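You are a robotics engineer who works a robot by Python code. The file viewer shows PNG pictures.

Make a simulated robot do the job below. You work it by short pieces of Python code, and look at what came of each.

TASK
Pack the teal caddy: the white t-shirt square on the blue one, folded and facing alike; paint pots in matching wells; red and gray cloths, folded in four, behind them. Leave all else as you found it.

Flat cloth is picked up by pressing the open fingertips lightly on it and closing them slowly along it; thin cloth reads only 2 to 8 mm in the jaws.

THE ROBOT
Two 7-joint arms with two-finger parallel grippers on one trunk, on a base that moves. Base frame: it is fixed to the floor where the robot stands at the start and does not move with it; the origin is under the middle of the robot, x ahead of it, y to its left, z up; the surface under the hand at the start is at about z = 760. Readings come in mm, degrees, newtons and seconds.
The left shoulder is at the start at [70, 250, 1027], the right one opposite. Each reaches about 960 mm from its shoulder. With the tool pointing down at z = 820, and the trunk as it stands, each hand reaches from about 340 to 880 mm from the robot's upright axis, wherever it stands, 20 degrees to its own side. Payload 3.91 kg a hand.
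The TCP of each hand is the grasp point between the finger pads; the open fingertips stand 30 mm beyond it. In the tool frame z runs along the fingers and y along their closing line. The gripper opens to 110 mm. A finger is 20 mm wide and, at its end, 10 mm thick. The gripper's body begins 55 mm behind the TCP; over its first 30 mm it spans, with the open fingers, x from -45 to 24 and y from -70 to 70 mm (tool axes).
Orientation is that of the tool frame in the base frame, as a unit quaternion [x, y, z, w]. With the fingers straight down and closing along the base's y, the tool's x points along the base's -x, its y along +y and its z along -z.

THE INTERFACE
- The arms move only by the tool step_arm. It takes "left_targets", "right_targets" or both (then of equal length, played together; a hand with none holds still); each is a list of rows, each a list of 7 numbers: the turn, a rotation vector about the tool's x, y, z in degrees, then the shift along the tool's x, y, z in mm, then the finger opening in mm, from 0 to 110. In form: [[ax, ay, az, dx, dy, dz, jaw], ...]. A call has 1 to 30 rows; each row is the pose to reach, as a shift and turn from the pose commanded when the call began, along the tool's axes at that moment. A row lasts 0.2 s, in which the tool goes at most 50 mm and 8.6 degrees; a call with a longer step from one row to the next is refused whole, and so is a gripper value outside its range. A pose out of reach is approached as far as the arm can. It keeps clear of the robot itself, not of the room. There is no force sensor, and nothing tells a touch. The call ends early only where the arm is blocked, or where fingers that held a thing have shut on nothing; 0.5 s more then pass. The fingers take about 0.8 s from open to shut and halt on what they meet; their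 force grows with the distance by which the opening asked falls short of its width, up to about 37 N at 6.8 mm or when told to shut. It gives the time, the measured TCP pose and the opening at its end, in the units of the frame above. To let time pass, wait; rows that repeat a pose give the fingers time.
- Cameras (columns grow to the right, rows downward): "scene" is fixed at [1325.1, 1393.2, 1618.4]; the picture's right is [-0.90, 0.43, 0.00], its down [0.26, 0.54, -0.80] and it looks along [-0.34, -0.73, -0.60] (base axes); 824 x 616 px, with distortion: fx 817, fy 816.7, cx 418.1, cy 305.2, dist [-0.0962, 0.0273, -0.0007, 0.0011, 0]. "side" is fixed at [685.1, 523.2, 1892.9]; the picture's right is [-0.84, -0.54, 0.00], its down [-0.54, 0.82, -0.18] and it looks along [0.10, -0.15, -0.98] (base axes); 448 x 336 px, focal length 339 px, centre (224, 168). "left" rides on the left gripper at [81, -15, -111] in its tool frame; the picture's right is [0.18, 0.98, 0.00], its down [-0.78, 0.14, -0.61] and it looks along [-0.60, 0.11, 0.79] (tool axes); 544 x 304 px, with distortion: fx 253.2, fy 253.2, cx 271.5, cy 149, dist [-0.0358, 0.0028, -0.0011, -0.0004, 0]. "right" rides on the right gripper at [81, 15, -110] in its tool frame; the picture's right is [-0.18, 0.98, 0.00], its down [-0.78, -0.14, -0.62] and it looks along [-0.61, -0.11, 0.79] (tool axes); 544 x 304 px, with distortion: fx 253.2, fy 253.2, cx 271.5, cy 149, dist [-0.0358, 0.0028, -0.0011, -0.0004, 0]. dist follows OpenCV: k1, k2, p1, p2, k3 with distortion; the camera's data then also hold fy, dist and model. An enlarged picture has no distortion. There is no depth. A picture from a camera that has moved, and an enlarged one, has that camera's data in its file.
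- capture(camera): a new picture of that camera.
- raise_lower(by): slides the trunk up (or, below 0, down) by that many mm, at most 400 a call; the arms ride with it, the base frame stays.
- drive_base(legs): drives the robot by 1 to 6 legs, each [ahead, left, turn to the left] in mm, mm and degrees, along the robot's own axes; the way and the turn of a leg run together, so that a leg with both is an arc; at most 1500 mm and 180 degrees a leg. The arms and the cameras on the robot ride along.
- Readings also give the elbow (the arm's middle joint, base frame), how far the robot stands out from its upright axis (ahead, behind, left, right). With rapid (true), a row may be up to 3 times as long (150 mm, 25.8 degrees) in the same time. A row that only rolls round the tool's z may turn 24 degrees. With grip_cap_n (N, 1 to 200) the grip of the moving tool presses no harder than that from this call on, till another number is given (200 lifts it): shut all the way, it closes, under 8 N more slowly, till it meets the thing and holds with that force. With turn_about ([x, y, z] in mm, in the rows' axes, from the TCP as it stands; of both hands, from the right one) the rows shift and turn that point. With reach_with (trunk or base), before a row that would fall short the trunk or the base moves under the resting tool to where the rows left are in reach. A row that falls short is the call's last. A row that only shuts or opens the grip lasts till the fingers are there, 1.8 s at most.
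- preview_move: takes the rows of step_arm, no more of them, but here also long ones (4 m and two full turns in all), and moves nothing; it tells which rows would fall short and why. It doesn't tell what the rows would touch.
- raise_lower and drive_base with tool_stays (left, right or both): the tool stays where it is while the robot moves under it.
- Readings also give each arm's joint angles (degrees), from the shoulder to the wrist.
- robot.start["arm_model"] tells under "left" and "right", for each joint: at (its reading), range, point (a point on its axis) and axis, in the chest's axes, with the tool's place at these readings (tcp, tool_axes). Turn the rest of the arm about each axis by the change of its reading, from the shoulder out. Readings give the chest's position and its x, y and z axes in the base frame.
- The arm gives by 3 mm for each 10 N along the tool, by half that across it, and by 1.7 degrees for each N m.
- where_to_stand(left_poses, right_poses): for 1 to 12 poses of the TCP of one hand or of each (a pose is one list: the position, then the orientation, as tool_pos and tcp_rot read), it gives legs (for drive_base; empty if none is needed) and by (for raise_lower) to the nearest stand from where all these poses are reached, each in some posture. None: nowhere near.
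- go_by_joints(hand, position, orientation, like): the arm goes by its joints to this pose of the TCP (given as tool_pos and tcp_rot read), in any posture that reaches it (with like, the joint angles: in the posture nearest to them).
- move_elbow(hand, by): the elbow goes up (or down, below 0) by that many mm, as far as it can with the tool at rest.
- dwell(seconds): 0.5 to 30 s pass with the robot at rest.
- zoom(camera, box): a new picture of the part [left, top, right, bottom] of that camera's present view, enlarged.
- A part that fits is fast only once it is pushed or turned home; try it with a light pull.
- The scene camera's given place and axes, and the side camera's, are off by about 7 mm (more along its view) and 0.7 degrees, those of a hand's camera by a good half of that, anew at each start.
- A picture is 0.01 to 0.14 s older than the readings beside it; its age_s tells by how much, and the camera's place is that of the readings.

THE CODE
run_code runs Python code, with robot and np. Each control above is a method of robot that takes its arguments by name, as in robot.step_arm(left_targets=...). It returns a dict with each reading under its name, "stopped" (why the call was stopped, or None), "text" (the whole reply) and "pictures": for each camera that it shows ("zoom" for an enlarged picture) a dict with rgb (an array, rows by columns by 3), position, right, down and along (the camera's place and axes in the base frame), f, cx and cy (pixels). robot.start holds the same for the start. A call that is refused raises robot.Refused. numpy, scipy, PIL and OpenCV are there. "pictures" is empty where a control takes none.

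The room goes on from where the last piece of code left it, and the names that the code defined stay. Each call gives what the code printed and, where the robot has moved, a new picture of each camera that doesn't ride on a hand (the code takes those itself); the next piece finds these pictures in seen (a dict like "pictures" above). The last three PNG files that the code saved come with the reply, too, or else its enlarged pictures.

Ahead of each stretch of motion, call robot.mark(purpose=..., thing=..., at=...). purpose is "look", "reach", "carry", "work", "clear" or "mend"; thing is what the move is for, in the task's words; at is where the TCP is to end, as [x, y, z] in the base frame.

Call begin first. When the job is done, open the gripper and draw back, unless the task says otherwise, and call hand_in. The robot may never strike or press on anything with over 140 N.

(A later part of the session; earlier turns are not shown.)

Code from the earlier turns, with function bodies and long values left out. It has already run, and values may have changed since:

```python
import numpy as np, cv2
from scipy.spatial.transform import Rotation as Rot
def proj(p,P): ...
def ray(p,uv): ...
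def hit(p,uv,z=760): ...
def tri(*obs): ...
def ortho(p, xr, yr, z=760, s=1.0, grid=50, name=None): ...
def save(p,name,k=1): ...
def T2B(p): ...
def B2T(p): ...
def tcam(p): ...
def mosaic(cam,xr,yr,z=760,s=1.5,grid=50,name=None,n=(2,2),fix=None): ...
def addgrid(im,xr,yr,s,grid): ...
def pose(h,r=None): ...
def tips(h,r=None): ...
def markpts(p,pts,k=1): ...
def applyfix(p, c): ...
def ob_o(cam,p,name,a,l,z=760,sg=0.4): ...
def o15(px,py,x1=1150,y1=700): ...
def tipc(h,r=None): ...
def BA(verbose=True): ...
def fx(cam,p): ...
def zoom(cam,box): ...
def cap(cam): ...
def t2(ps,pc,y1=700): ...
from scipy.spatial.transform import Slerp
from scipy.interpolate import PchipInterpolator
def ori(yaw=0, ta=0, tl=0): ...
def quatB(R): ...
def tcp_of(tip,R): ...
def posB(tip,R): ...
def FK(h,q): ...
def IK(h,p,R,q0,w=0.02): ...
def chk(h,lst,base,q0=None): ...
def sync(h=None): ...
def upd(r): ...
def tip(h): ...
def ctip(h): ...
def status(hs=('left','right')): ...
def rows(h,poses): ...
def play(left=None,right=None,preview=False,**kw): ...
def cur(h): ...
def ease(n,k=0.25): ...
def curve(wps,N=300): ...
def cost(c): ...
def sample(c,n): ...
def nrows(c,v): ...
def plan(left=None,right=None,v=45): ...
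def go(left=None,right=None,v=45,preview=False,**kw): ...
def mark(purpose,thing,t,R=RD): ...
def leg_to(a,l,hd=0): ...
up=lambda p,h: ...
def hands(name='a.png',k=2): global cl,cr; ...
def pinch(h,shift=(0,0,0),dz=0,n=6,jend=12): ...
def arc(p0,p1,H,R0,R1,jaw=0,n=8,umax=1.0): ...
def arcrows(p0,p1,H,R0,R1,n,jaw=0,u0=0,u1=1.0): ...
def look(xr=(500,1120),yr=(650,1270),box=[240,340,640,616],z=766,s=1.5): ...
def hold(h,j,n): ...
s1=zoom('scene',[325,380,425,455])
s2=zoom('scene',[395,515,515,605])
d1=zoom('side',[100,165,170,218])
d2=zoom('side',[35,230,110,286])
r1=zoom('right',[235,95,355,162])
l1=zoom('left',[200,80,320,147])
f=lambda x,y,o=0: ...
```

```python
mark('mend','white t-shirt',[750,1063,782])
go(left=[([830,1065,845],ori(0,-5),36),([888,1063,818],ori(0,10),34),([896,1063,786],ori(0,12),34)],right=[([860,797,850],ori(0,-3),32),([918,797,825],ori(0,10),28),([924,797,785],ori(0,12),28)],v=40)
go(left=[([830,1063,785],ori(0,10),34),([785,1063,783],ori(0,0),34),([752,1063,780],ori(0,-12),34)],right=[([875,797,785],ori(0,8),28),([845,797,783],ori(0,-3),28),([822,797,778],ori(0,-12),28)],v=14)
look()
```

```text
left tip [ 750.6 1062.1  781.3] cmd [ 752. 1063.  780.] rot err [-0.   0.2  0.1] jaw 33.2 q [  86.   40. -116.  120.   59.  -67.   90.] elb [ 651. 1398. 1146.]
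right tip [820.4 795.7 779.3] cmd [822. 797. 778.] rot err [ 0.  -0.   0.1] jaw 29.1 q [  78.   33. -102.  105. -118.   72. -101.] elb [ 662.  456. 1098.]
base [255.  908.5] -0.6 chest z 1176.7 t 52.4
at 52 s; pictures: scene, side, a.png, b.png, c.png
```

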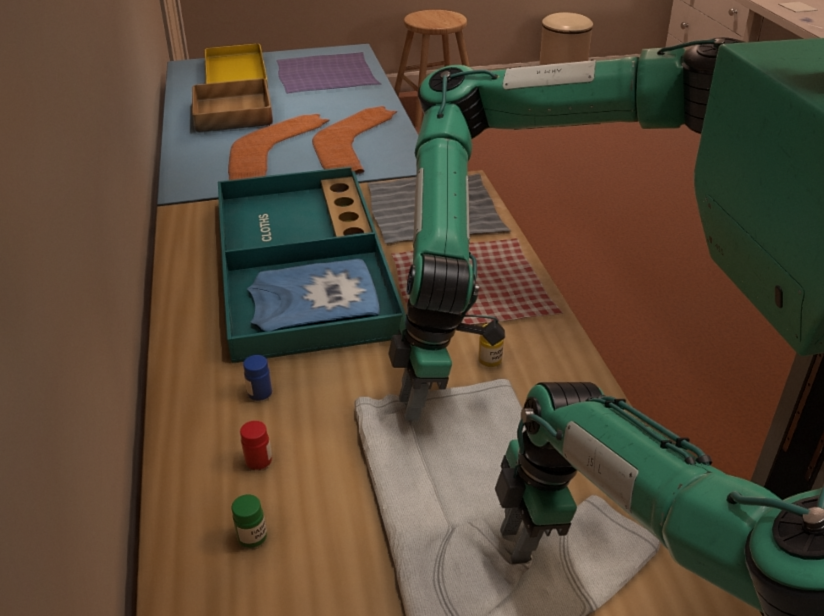

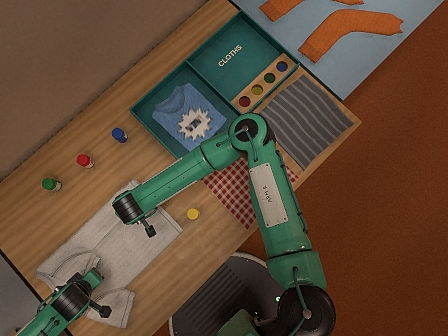

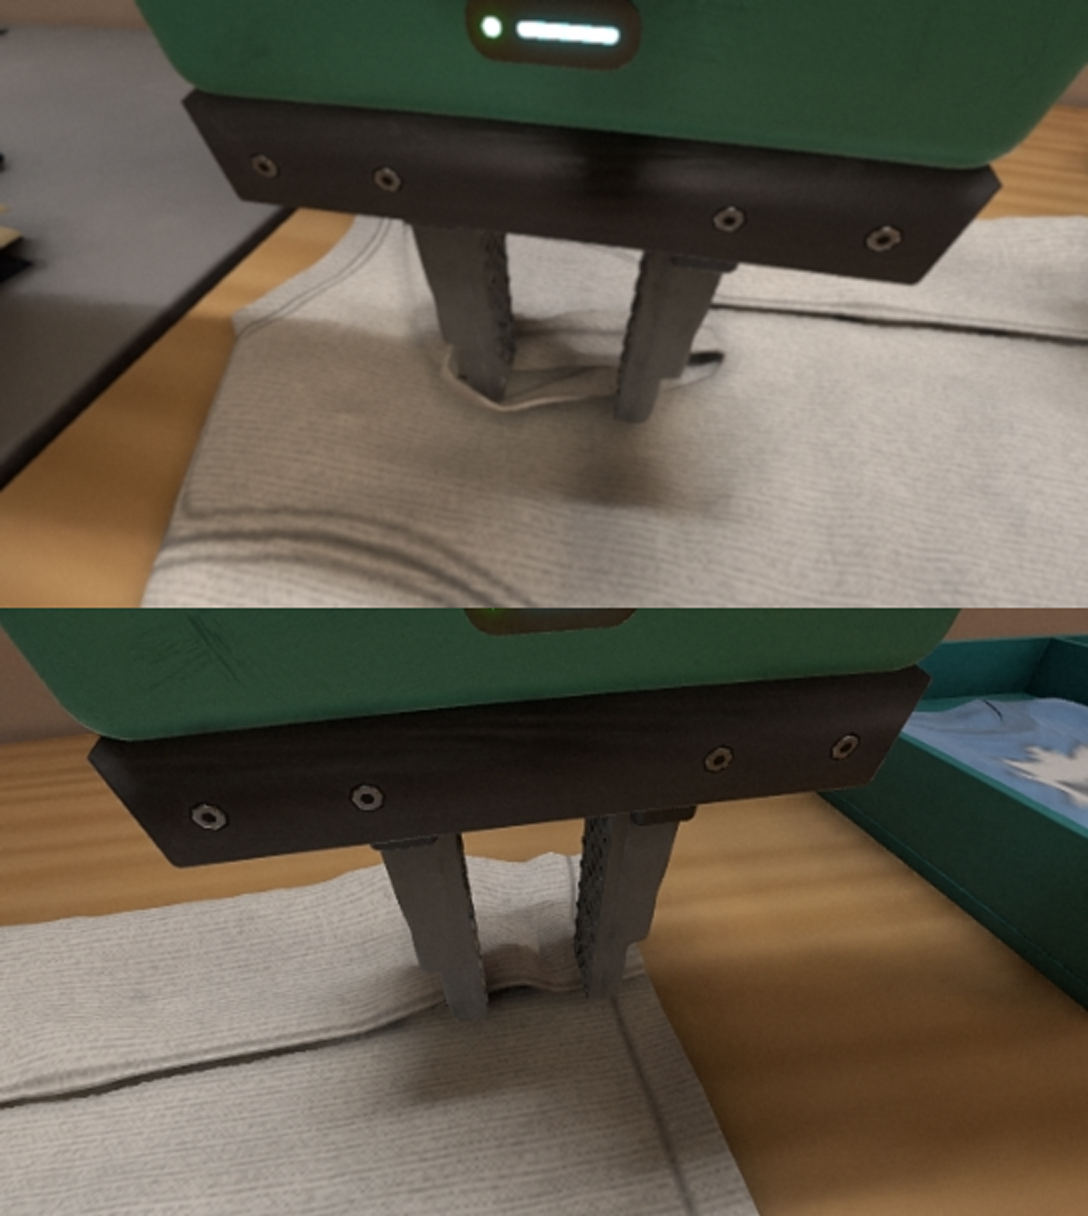

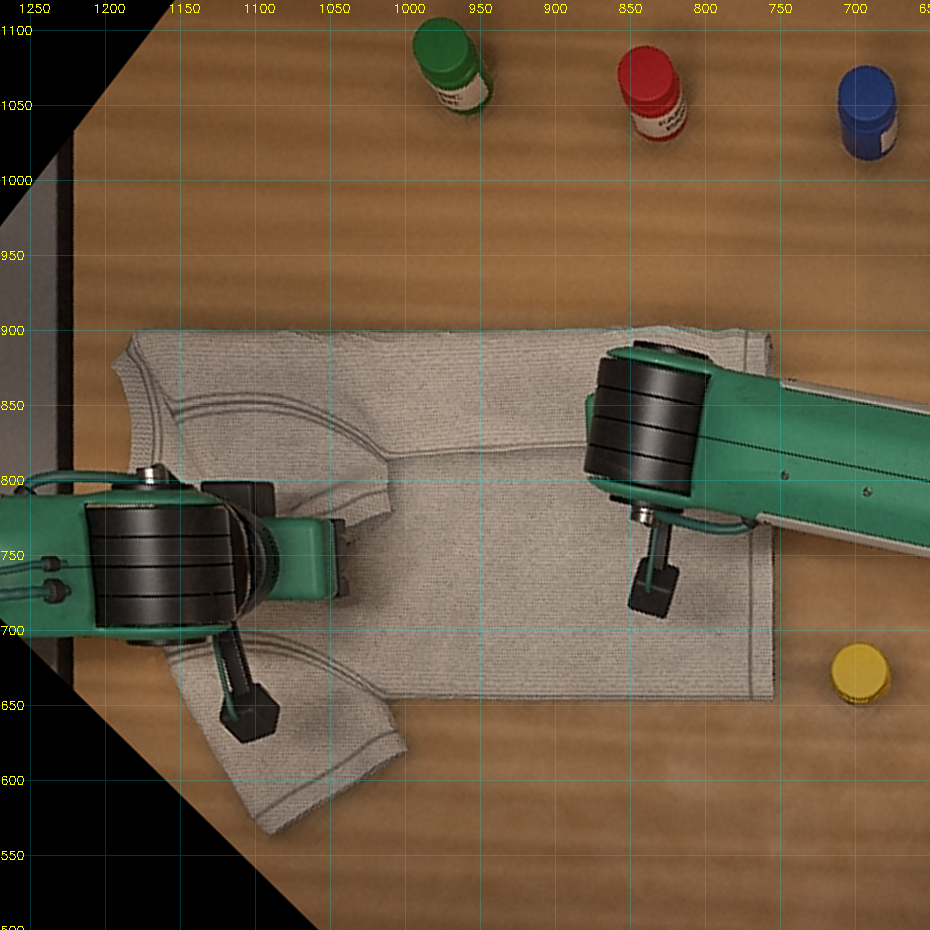

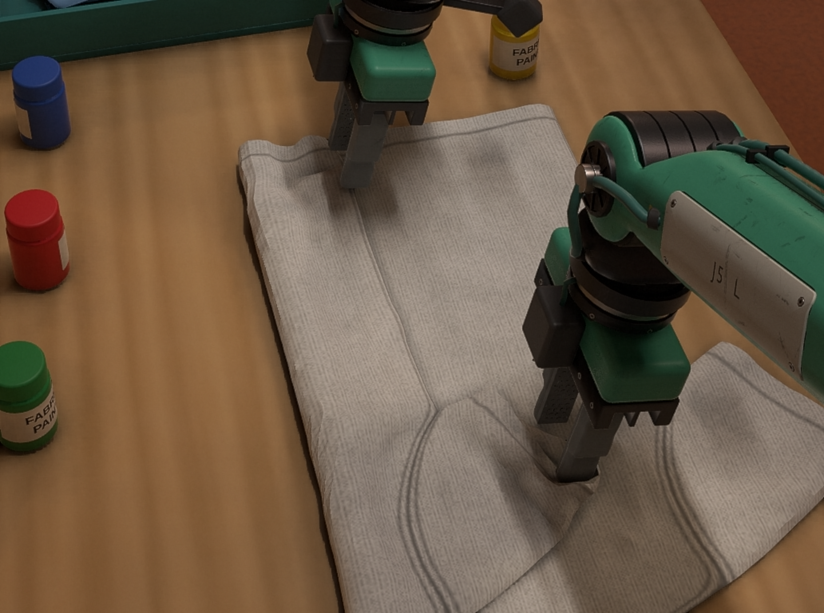

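```python
s2=zoom('scene',[470,505,580,588]); save(s2,'a.png')
l1=zoom('left',[175,75,345,170]); save(l1['rgb'][::-1,::-1],'b.png',2)
```

```text
at 52 s; pictures: a.png, b.png
```

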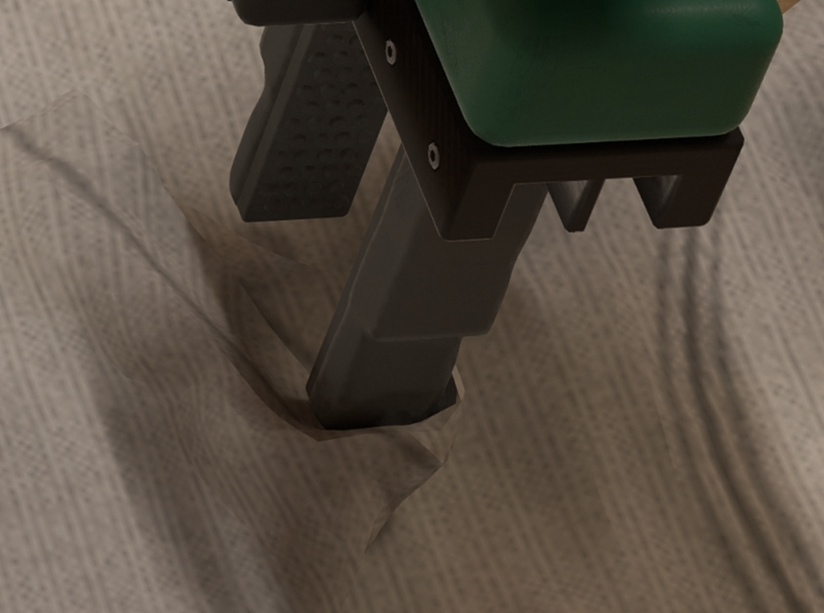

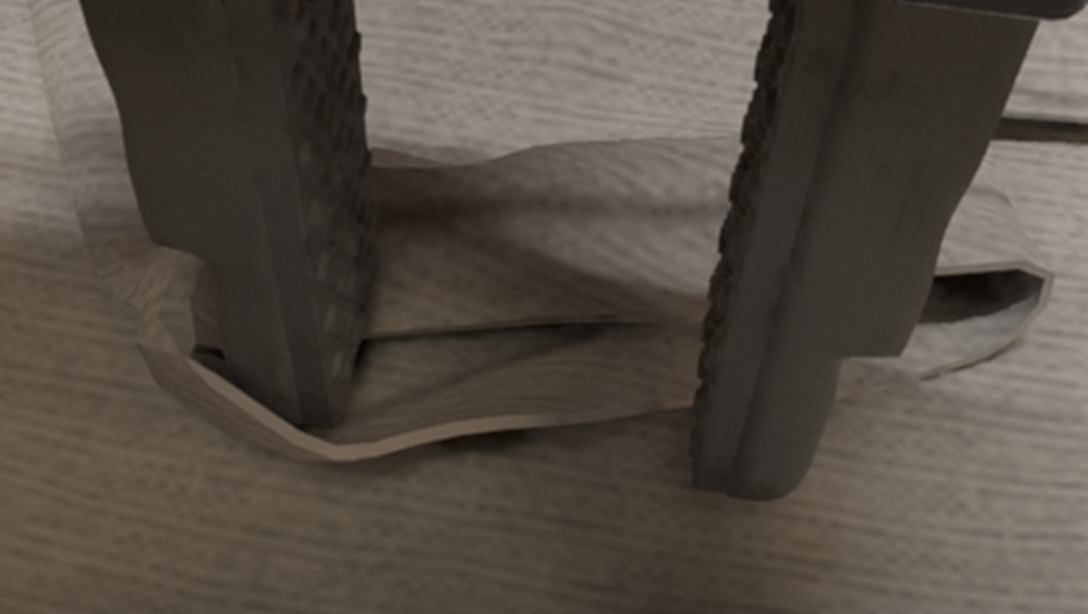

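```python
gL=np.array([586,1083,762.]); gR=np.array([676,769,762.])
P=plan(left=[([752,1063,812],ori(-5,-8),33),([670,1073,830],ori(-48,-2),33),(up(gL,32),ori(-90),33)],right=[([820,797,806],ori(-8,-8),29),([745,783,822],ori(-50,-2),30),(up(gR,32),ori(-90),31)],v=45)
print(len(P['left']))
r=play(**P,preview=True)
if 'every row' in r['text']:
    mark('reach','white t-shirt',gL)
    play(**P); status()
    cl=cap('left');cr=cap('right')
    a=ortho(cl,(520,720),(960,1160),z=766,s=2.6,grid=20);b=ortho(cr,(600,800),(660,860),z=766,s=2.6,grid=20)
    save(np.hstack([a,b]),'a.png')
    mosaic('side',(500,1120),(650,1270),z=768,s=1.5,name='b.png'); save(zoom('scene',[240,340,640,616]),'c.png')
```

```text
15
every row is in reach
left tip [ 584.4 1081.2  795.6] cmd [ 586. 1083.  794.] rot err [-0.2 -0.  -0.2] jaw 33.2 q [  90.   43. -125.  139.   62.  -68.   12.] elb [ 638. 1416. 1166.]
right tip [674.5 767.8 795. ] cmd [676. 769. 794.] rot err [-0.   0.2 -0. ] jaw 32.1 q [  68.   42.  -93.  124. -114.   85.   -7.] elb [ 611.  405. 1057.]
base [255.  908.5] -0.6 chest z 1176.6 t 55.8
at 56 s; pictures: scene, side, a.png, b.png, c.png
```

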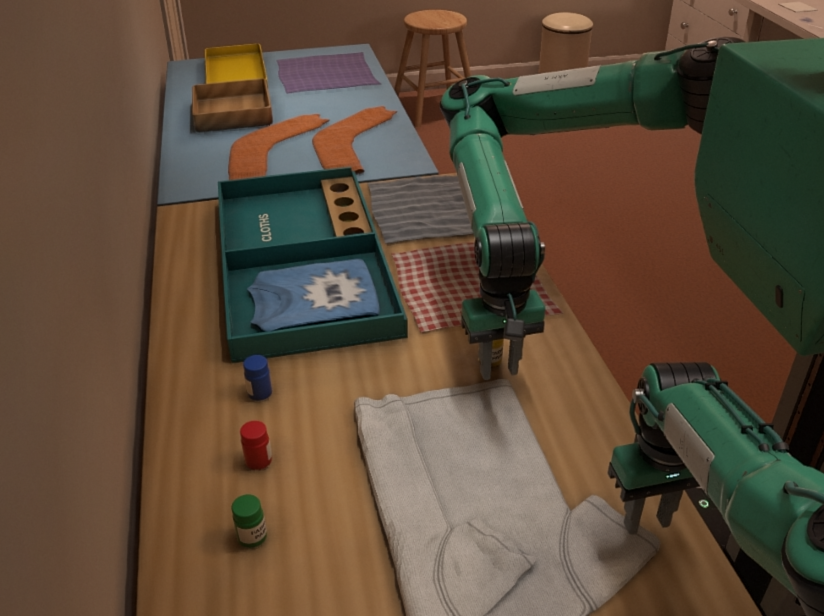

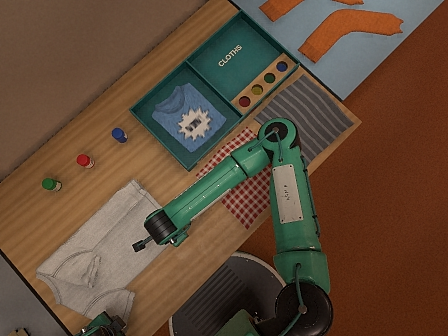

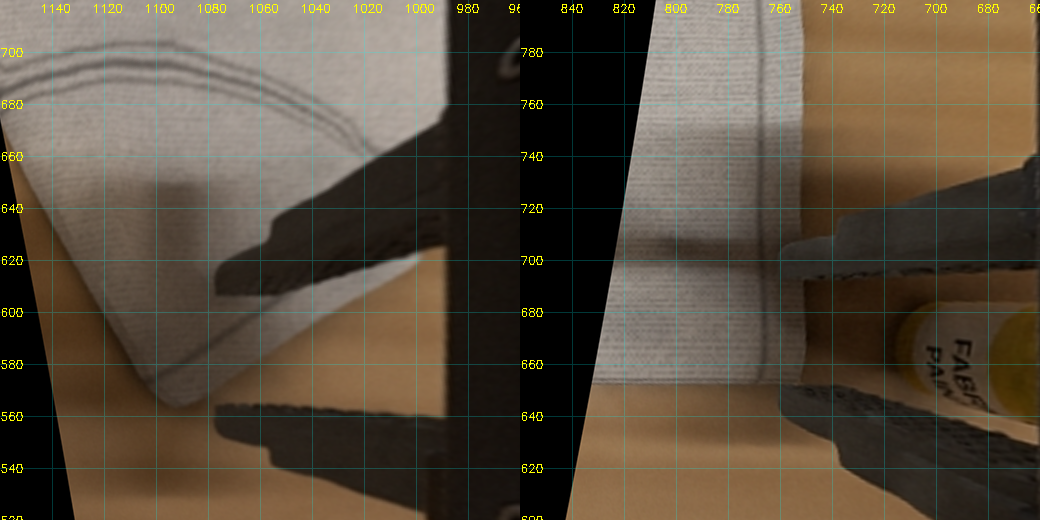

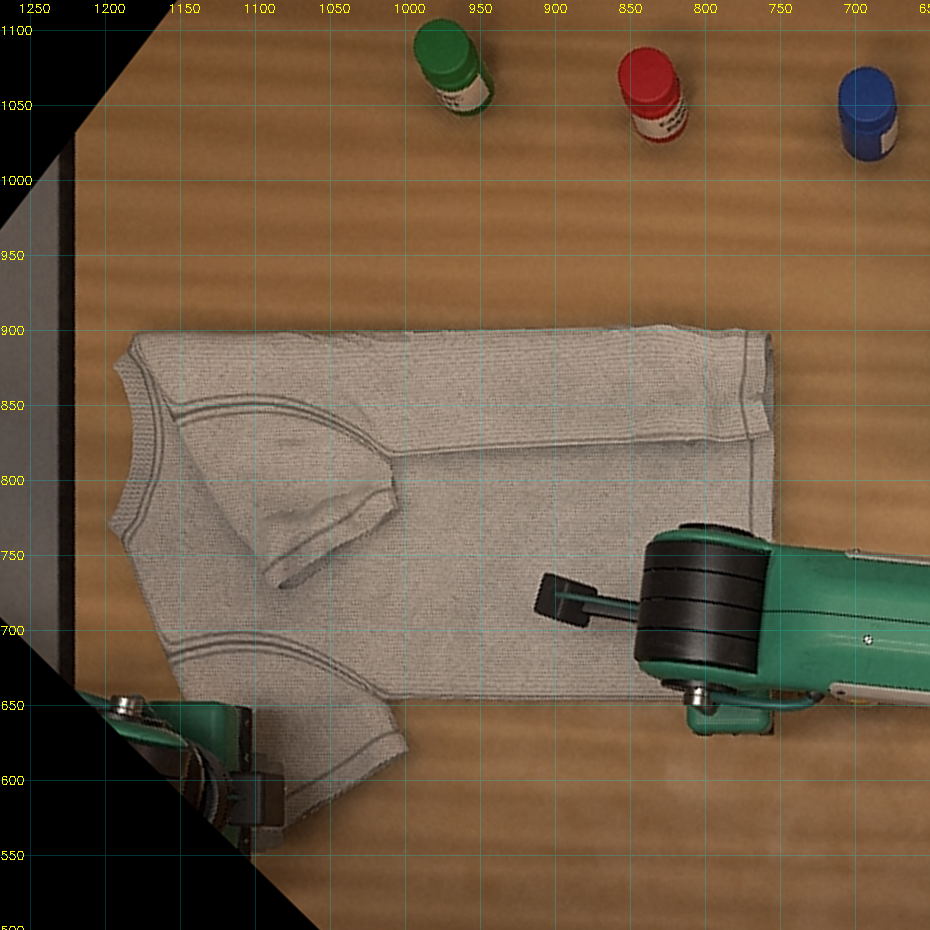

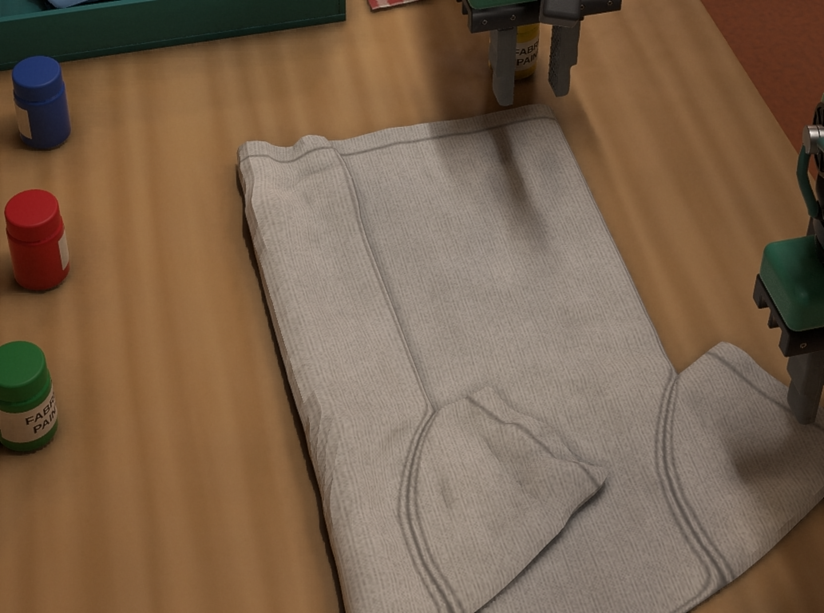

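```python
gL=np.array([590,1089,761.]); gR=np.array([677,768,760.])
go(left=[(gL,ori(-90),33)],right=[(gR,ori(-90),32)],v=14); status(); hands()
```

```text
left tip [ 588.5 1087.6  763.6] cmd [ 590. 1089.  761.] rot err [-0.1 -0.1 -0. ] jaw 33.2 q [  85.   44. -126.  136.   57.  -67.   11.] elb [ 632. 1421. 1140.]
right tip [675.3 767.  761.3] cmd [677. 768. 760.] rot err [-0.   0.2  0.1] jaw 32.1 q [  65.   41.  -95.  121. -118.   82.   -8.] elb [ 606.  407. 1042.]
base [255.  908.5] -0.6 chest z 1177.8 t 56.8
at 57 s; pictures: scene, side, a.png
```

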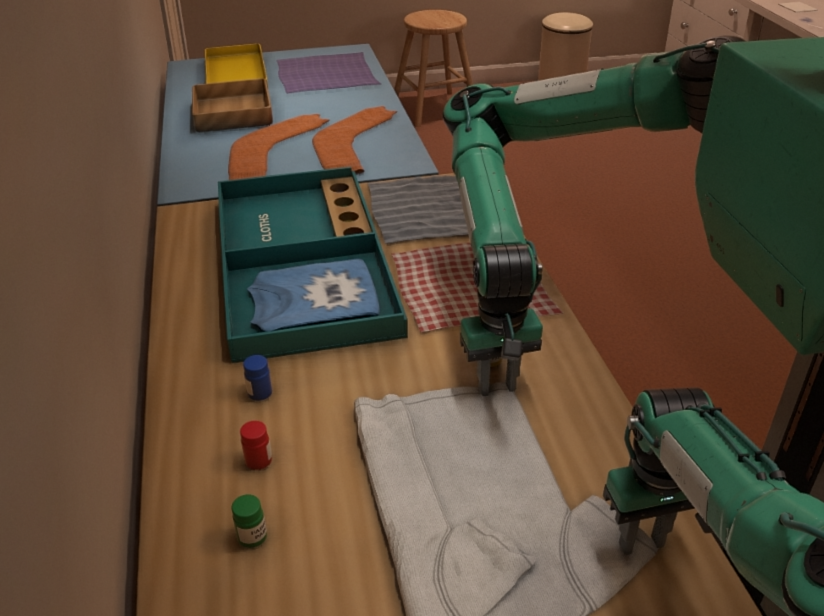

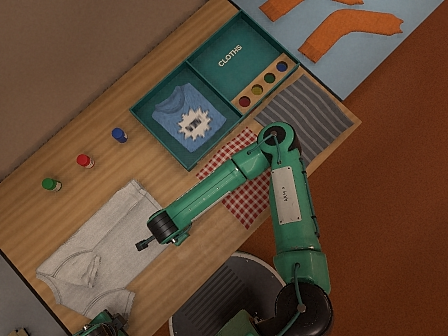

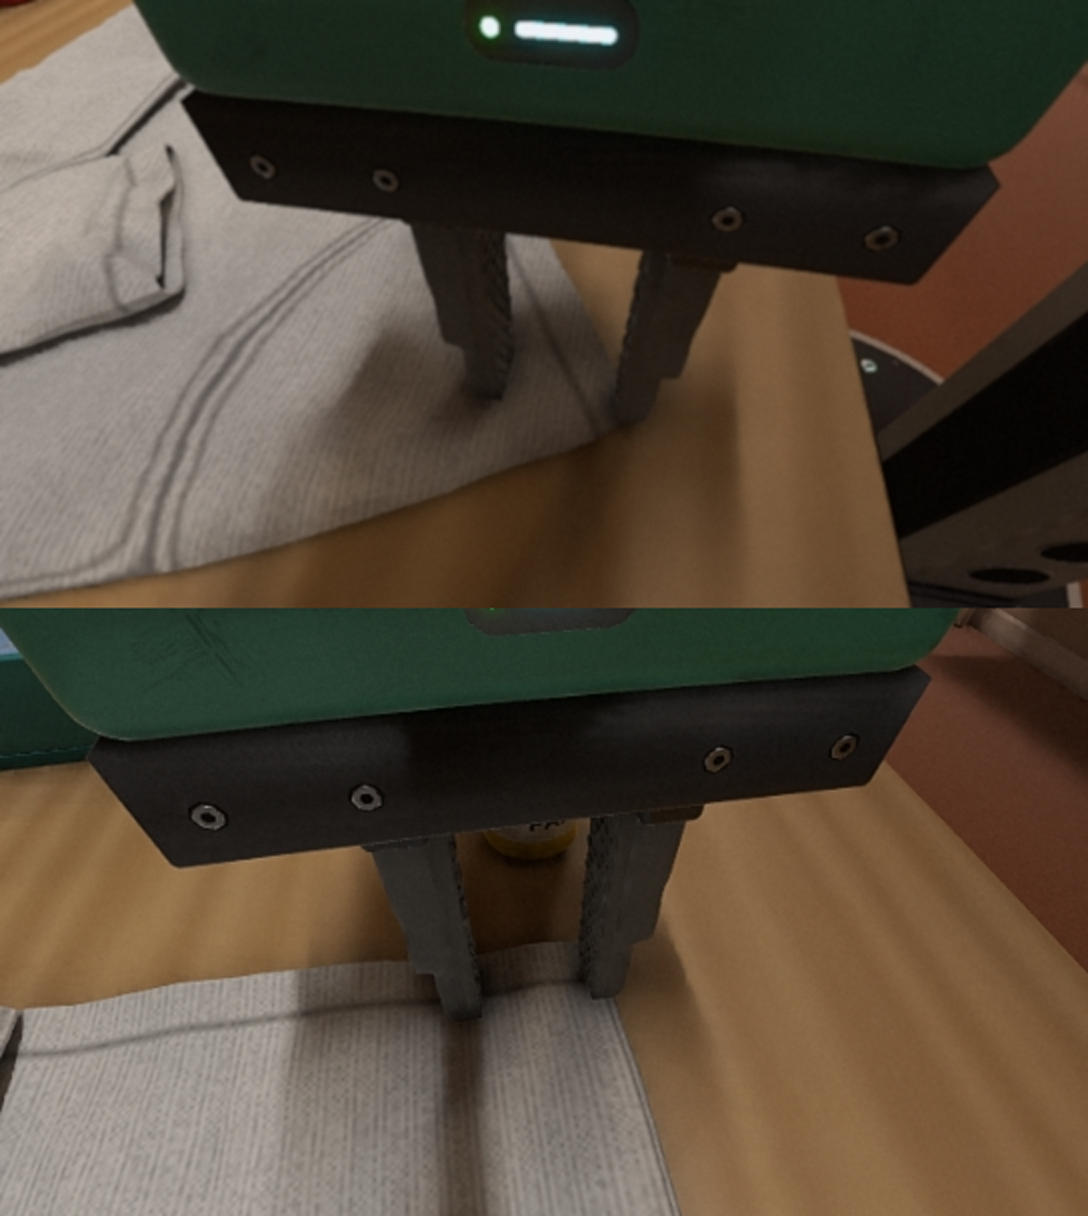

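```python
def pinch(h,shift=(0,0,0),dz=0,n=5,jend=12):
    t,R,j=cur(h); t=t+[0,0,dz]; out=[(t,R,j)]; sh=np.array(shift,float)
    for i in range(1,n+1):
        jj=j+(jend-j)*i/n; out.append((t+sh*(j-jj)/(j-4),R,jj))
    out+=[(t+sh,R,0)]*2
    return out
play(left=pinch('left',(14,0,0),dz=-0.5,n=4),right=pinch('right',(14,0,0),dz=-2,n=4)); status(); hands()
save(zoom('scene',[440,340,700,590]),'c.png')
```

```text
left tip [ 601.7 1087.5  763.9] cmd [ 604.  1089.   760.5] rot err [-0.2 -0.  -0. ] jaw 3.7 q [  86.   44. -125.  134.   59.  -66.    8.] elb [ 632. 1421. 1144.]
right tip [688.6 766.8 760.9] cmd [691. 768. 758.] rot err [-0.   0.   0.1] jaw 3.6 q [  65.   41.  -94.  119. -117.   82.  -10.] elb [ 609.  410. 1044.]
base [255.  908.5] -0.6 chest z 1177.6 t 58.4
at 58 s; pictures: scene, side, a.png, c.png
```

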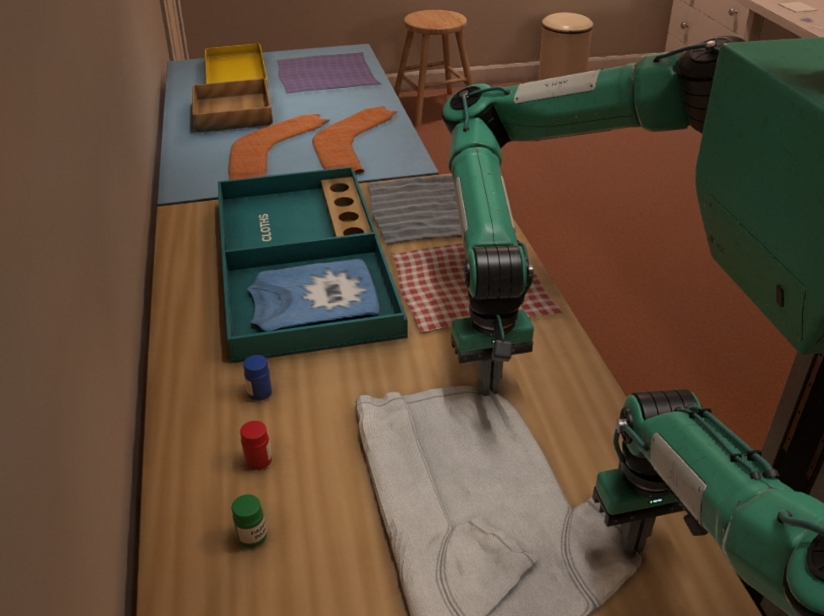

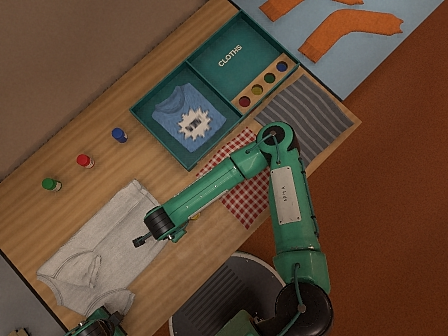

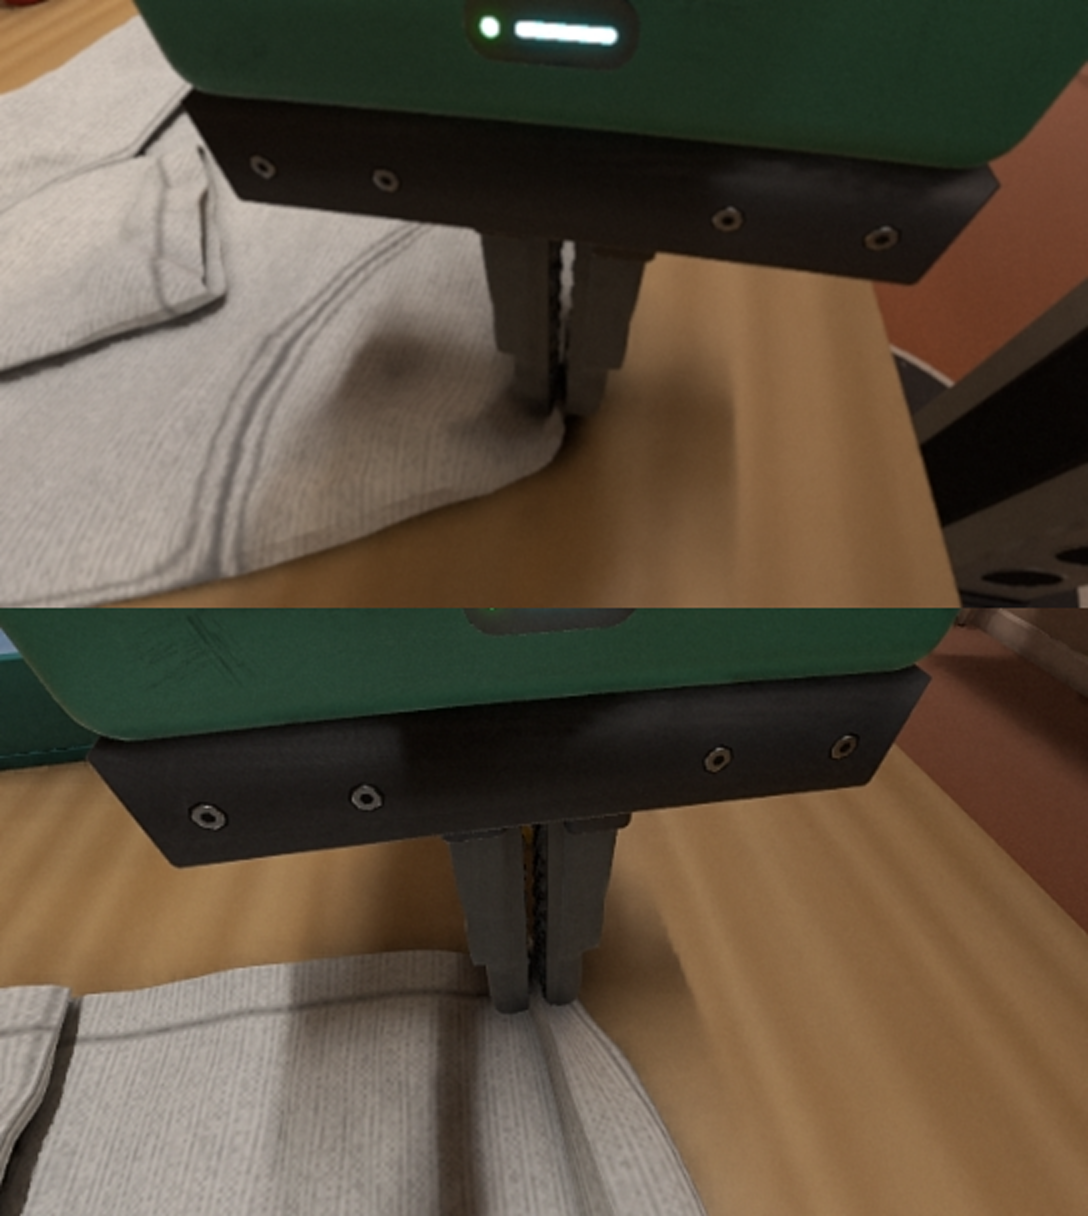

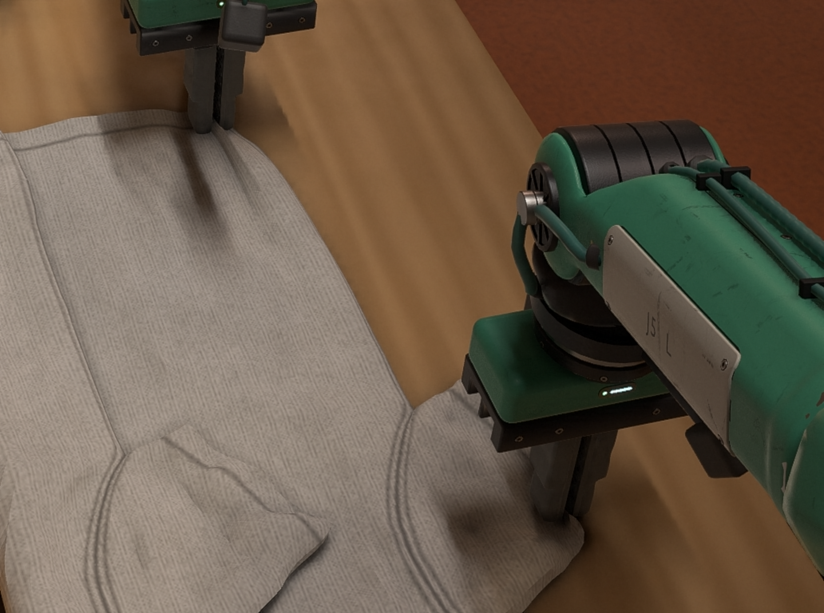

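```python
def poly(h,wps,n,k=0.2):
    # timed path: waypoints at equal time steps, smooth
    W=[cur(h)]+list(wps); s=np.linspace(0,1,len(W)); u=np.clip(ease(n,k),0,1)
    T=PchipInterpolator(s,np.array([w[0] for w in W],float))(u); R=Slerp(s,Rot.from_matrix(np.array([w[1] for w in W])))(u).as_matrix(); J=np.interp(u,s,[w[2] for w in W])
    return [(T[i],R[i],J[i]) for i in range(n)]
Lr=poly('left',[([655,1089,813],ori(-90,6),0),([720,1089,866],ori(-90,18),0),([774,1089,831],ori(-90,29),0),([826,1089,793],ori(-90,38),0)],22)
Rr=poly('right',[([702,768,782],ori(-90,6),0),([721,768,798],ori(-90,18),0),([740,768,793],ori(-90,29),0),([756,768,785],ori(-90,38),0)],22)
r=play(left=Lr,right=Rr,preview=True)
if 'every row' in r['text']:
    mark('work','white t-shirt',[826,1089,793]); play(left=Lr,right=Rr); look(box=[330,330,690,616])
```

```text
every row is in reach
left tip [ 824.6 1087.   794.5] cmd [ 826. 1089.  793.] rot err [ 0.2 -0.2  0. ] jaw 3.7 q [  84.   25. -113.   68.  119.  -93.  -51.] elb [ 701. 1305. 1130.]
right tip [754.9 767.1 785.9] cmd [756. 768. 785.] rot err [ 0.2  0.  -0.1] jaw 3.4 q [ 68.  28. -89.  82. -77. 101. -36.] elb [ 660.  484. 1044.]
base [255.  908.5] -0.6 chest z 1177.2 t 63.3
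at 63 s; pictures: scene, side, a.png, b.png, c.png
```

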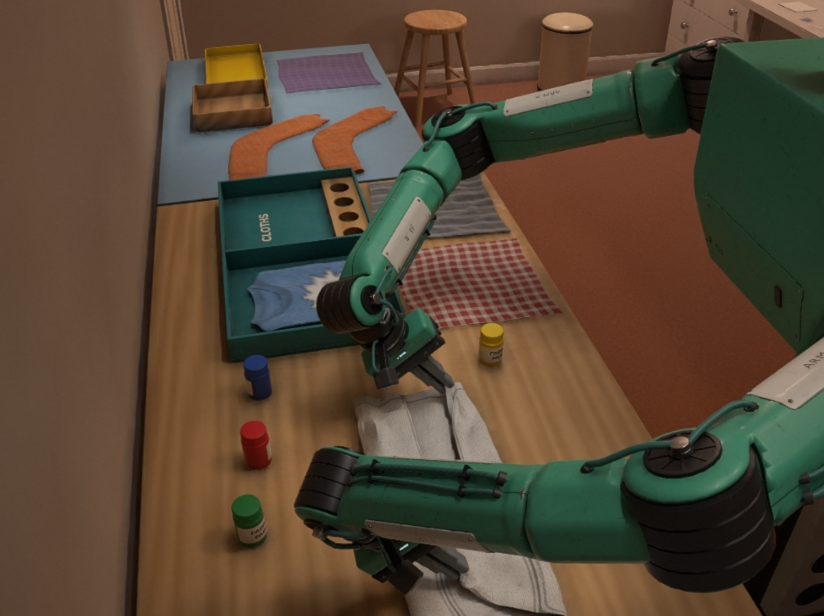

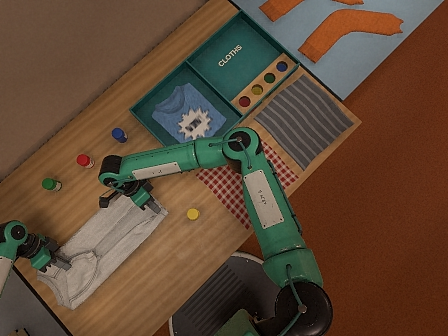

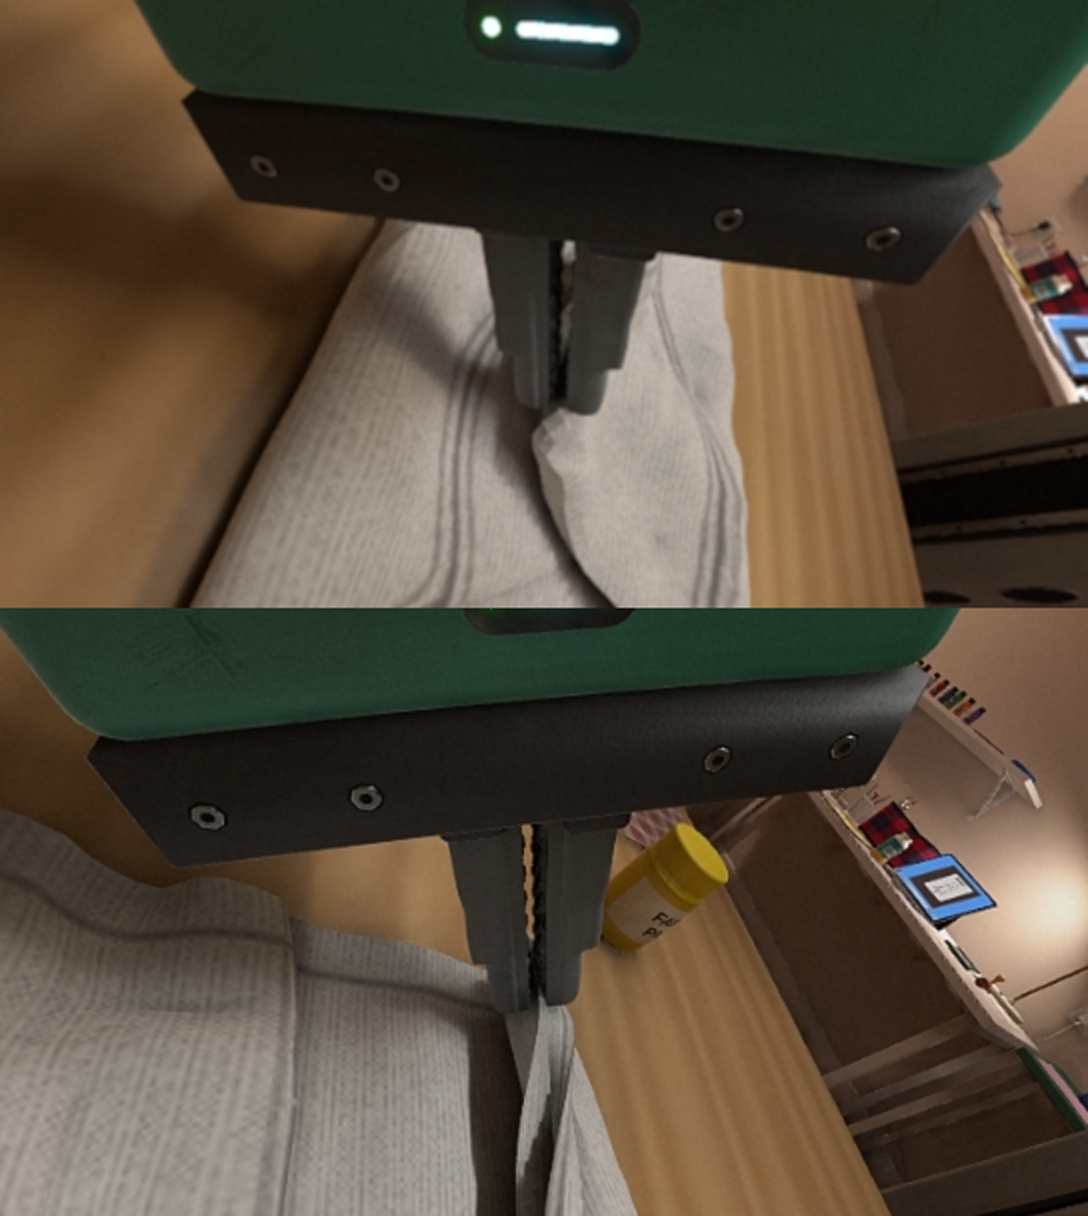

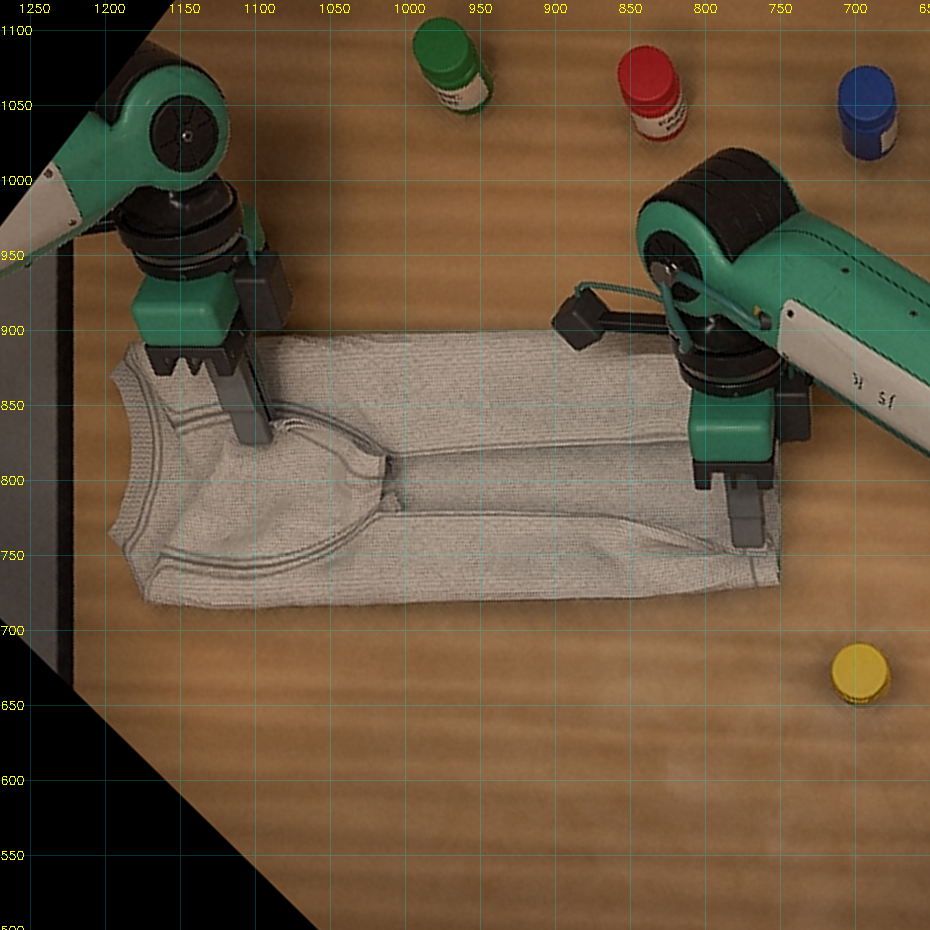

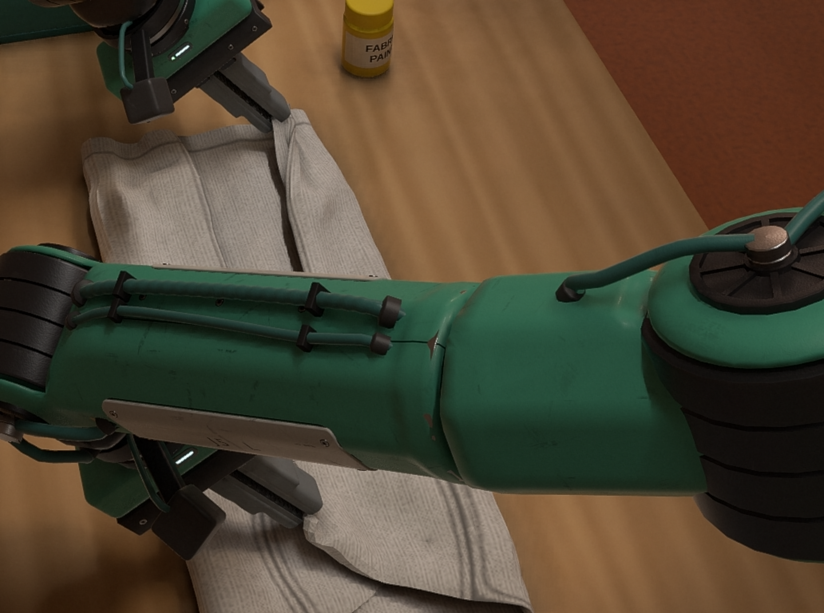

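```python
go(left=[([846,1089,792],ori(-90,40),0)],right=[([759,768,785],ori(-90,40),0)],v=8)
mark('clear','white t-shirt',[850,1089,794])
play(left=[(np.array([848,1089,794.]),ori(-90,40),22)]*3,right=[(np.array([761,768,787.]),ori(-90,40),22)]*3)
look(box=[330,330,690,616])
```

```text
left tip [ 846.7 1087.4  795.3] cmd [ 848. 1089.  794.] rot err [0.  0.1 0.1] jaw 21.8 q [  82.   21. -112.   59.  120.  -98.  -55.] elb [ 707. 1282. 1119.]
right tip [759.4 766.8 788.3] cmd [761. 768. 787.] rot err [ 0.2 -0.  -0.1] jaw 22.4 q [ 68.  27. -89.  79. -76. 102. -37.] elb [ 664.  491. 1044.]
base [255.  908.5] -0.6 chest z 1177.2 t 65.0
at 65 s; pictures: scene, side, a.png, b.png, c.png
```

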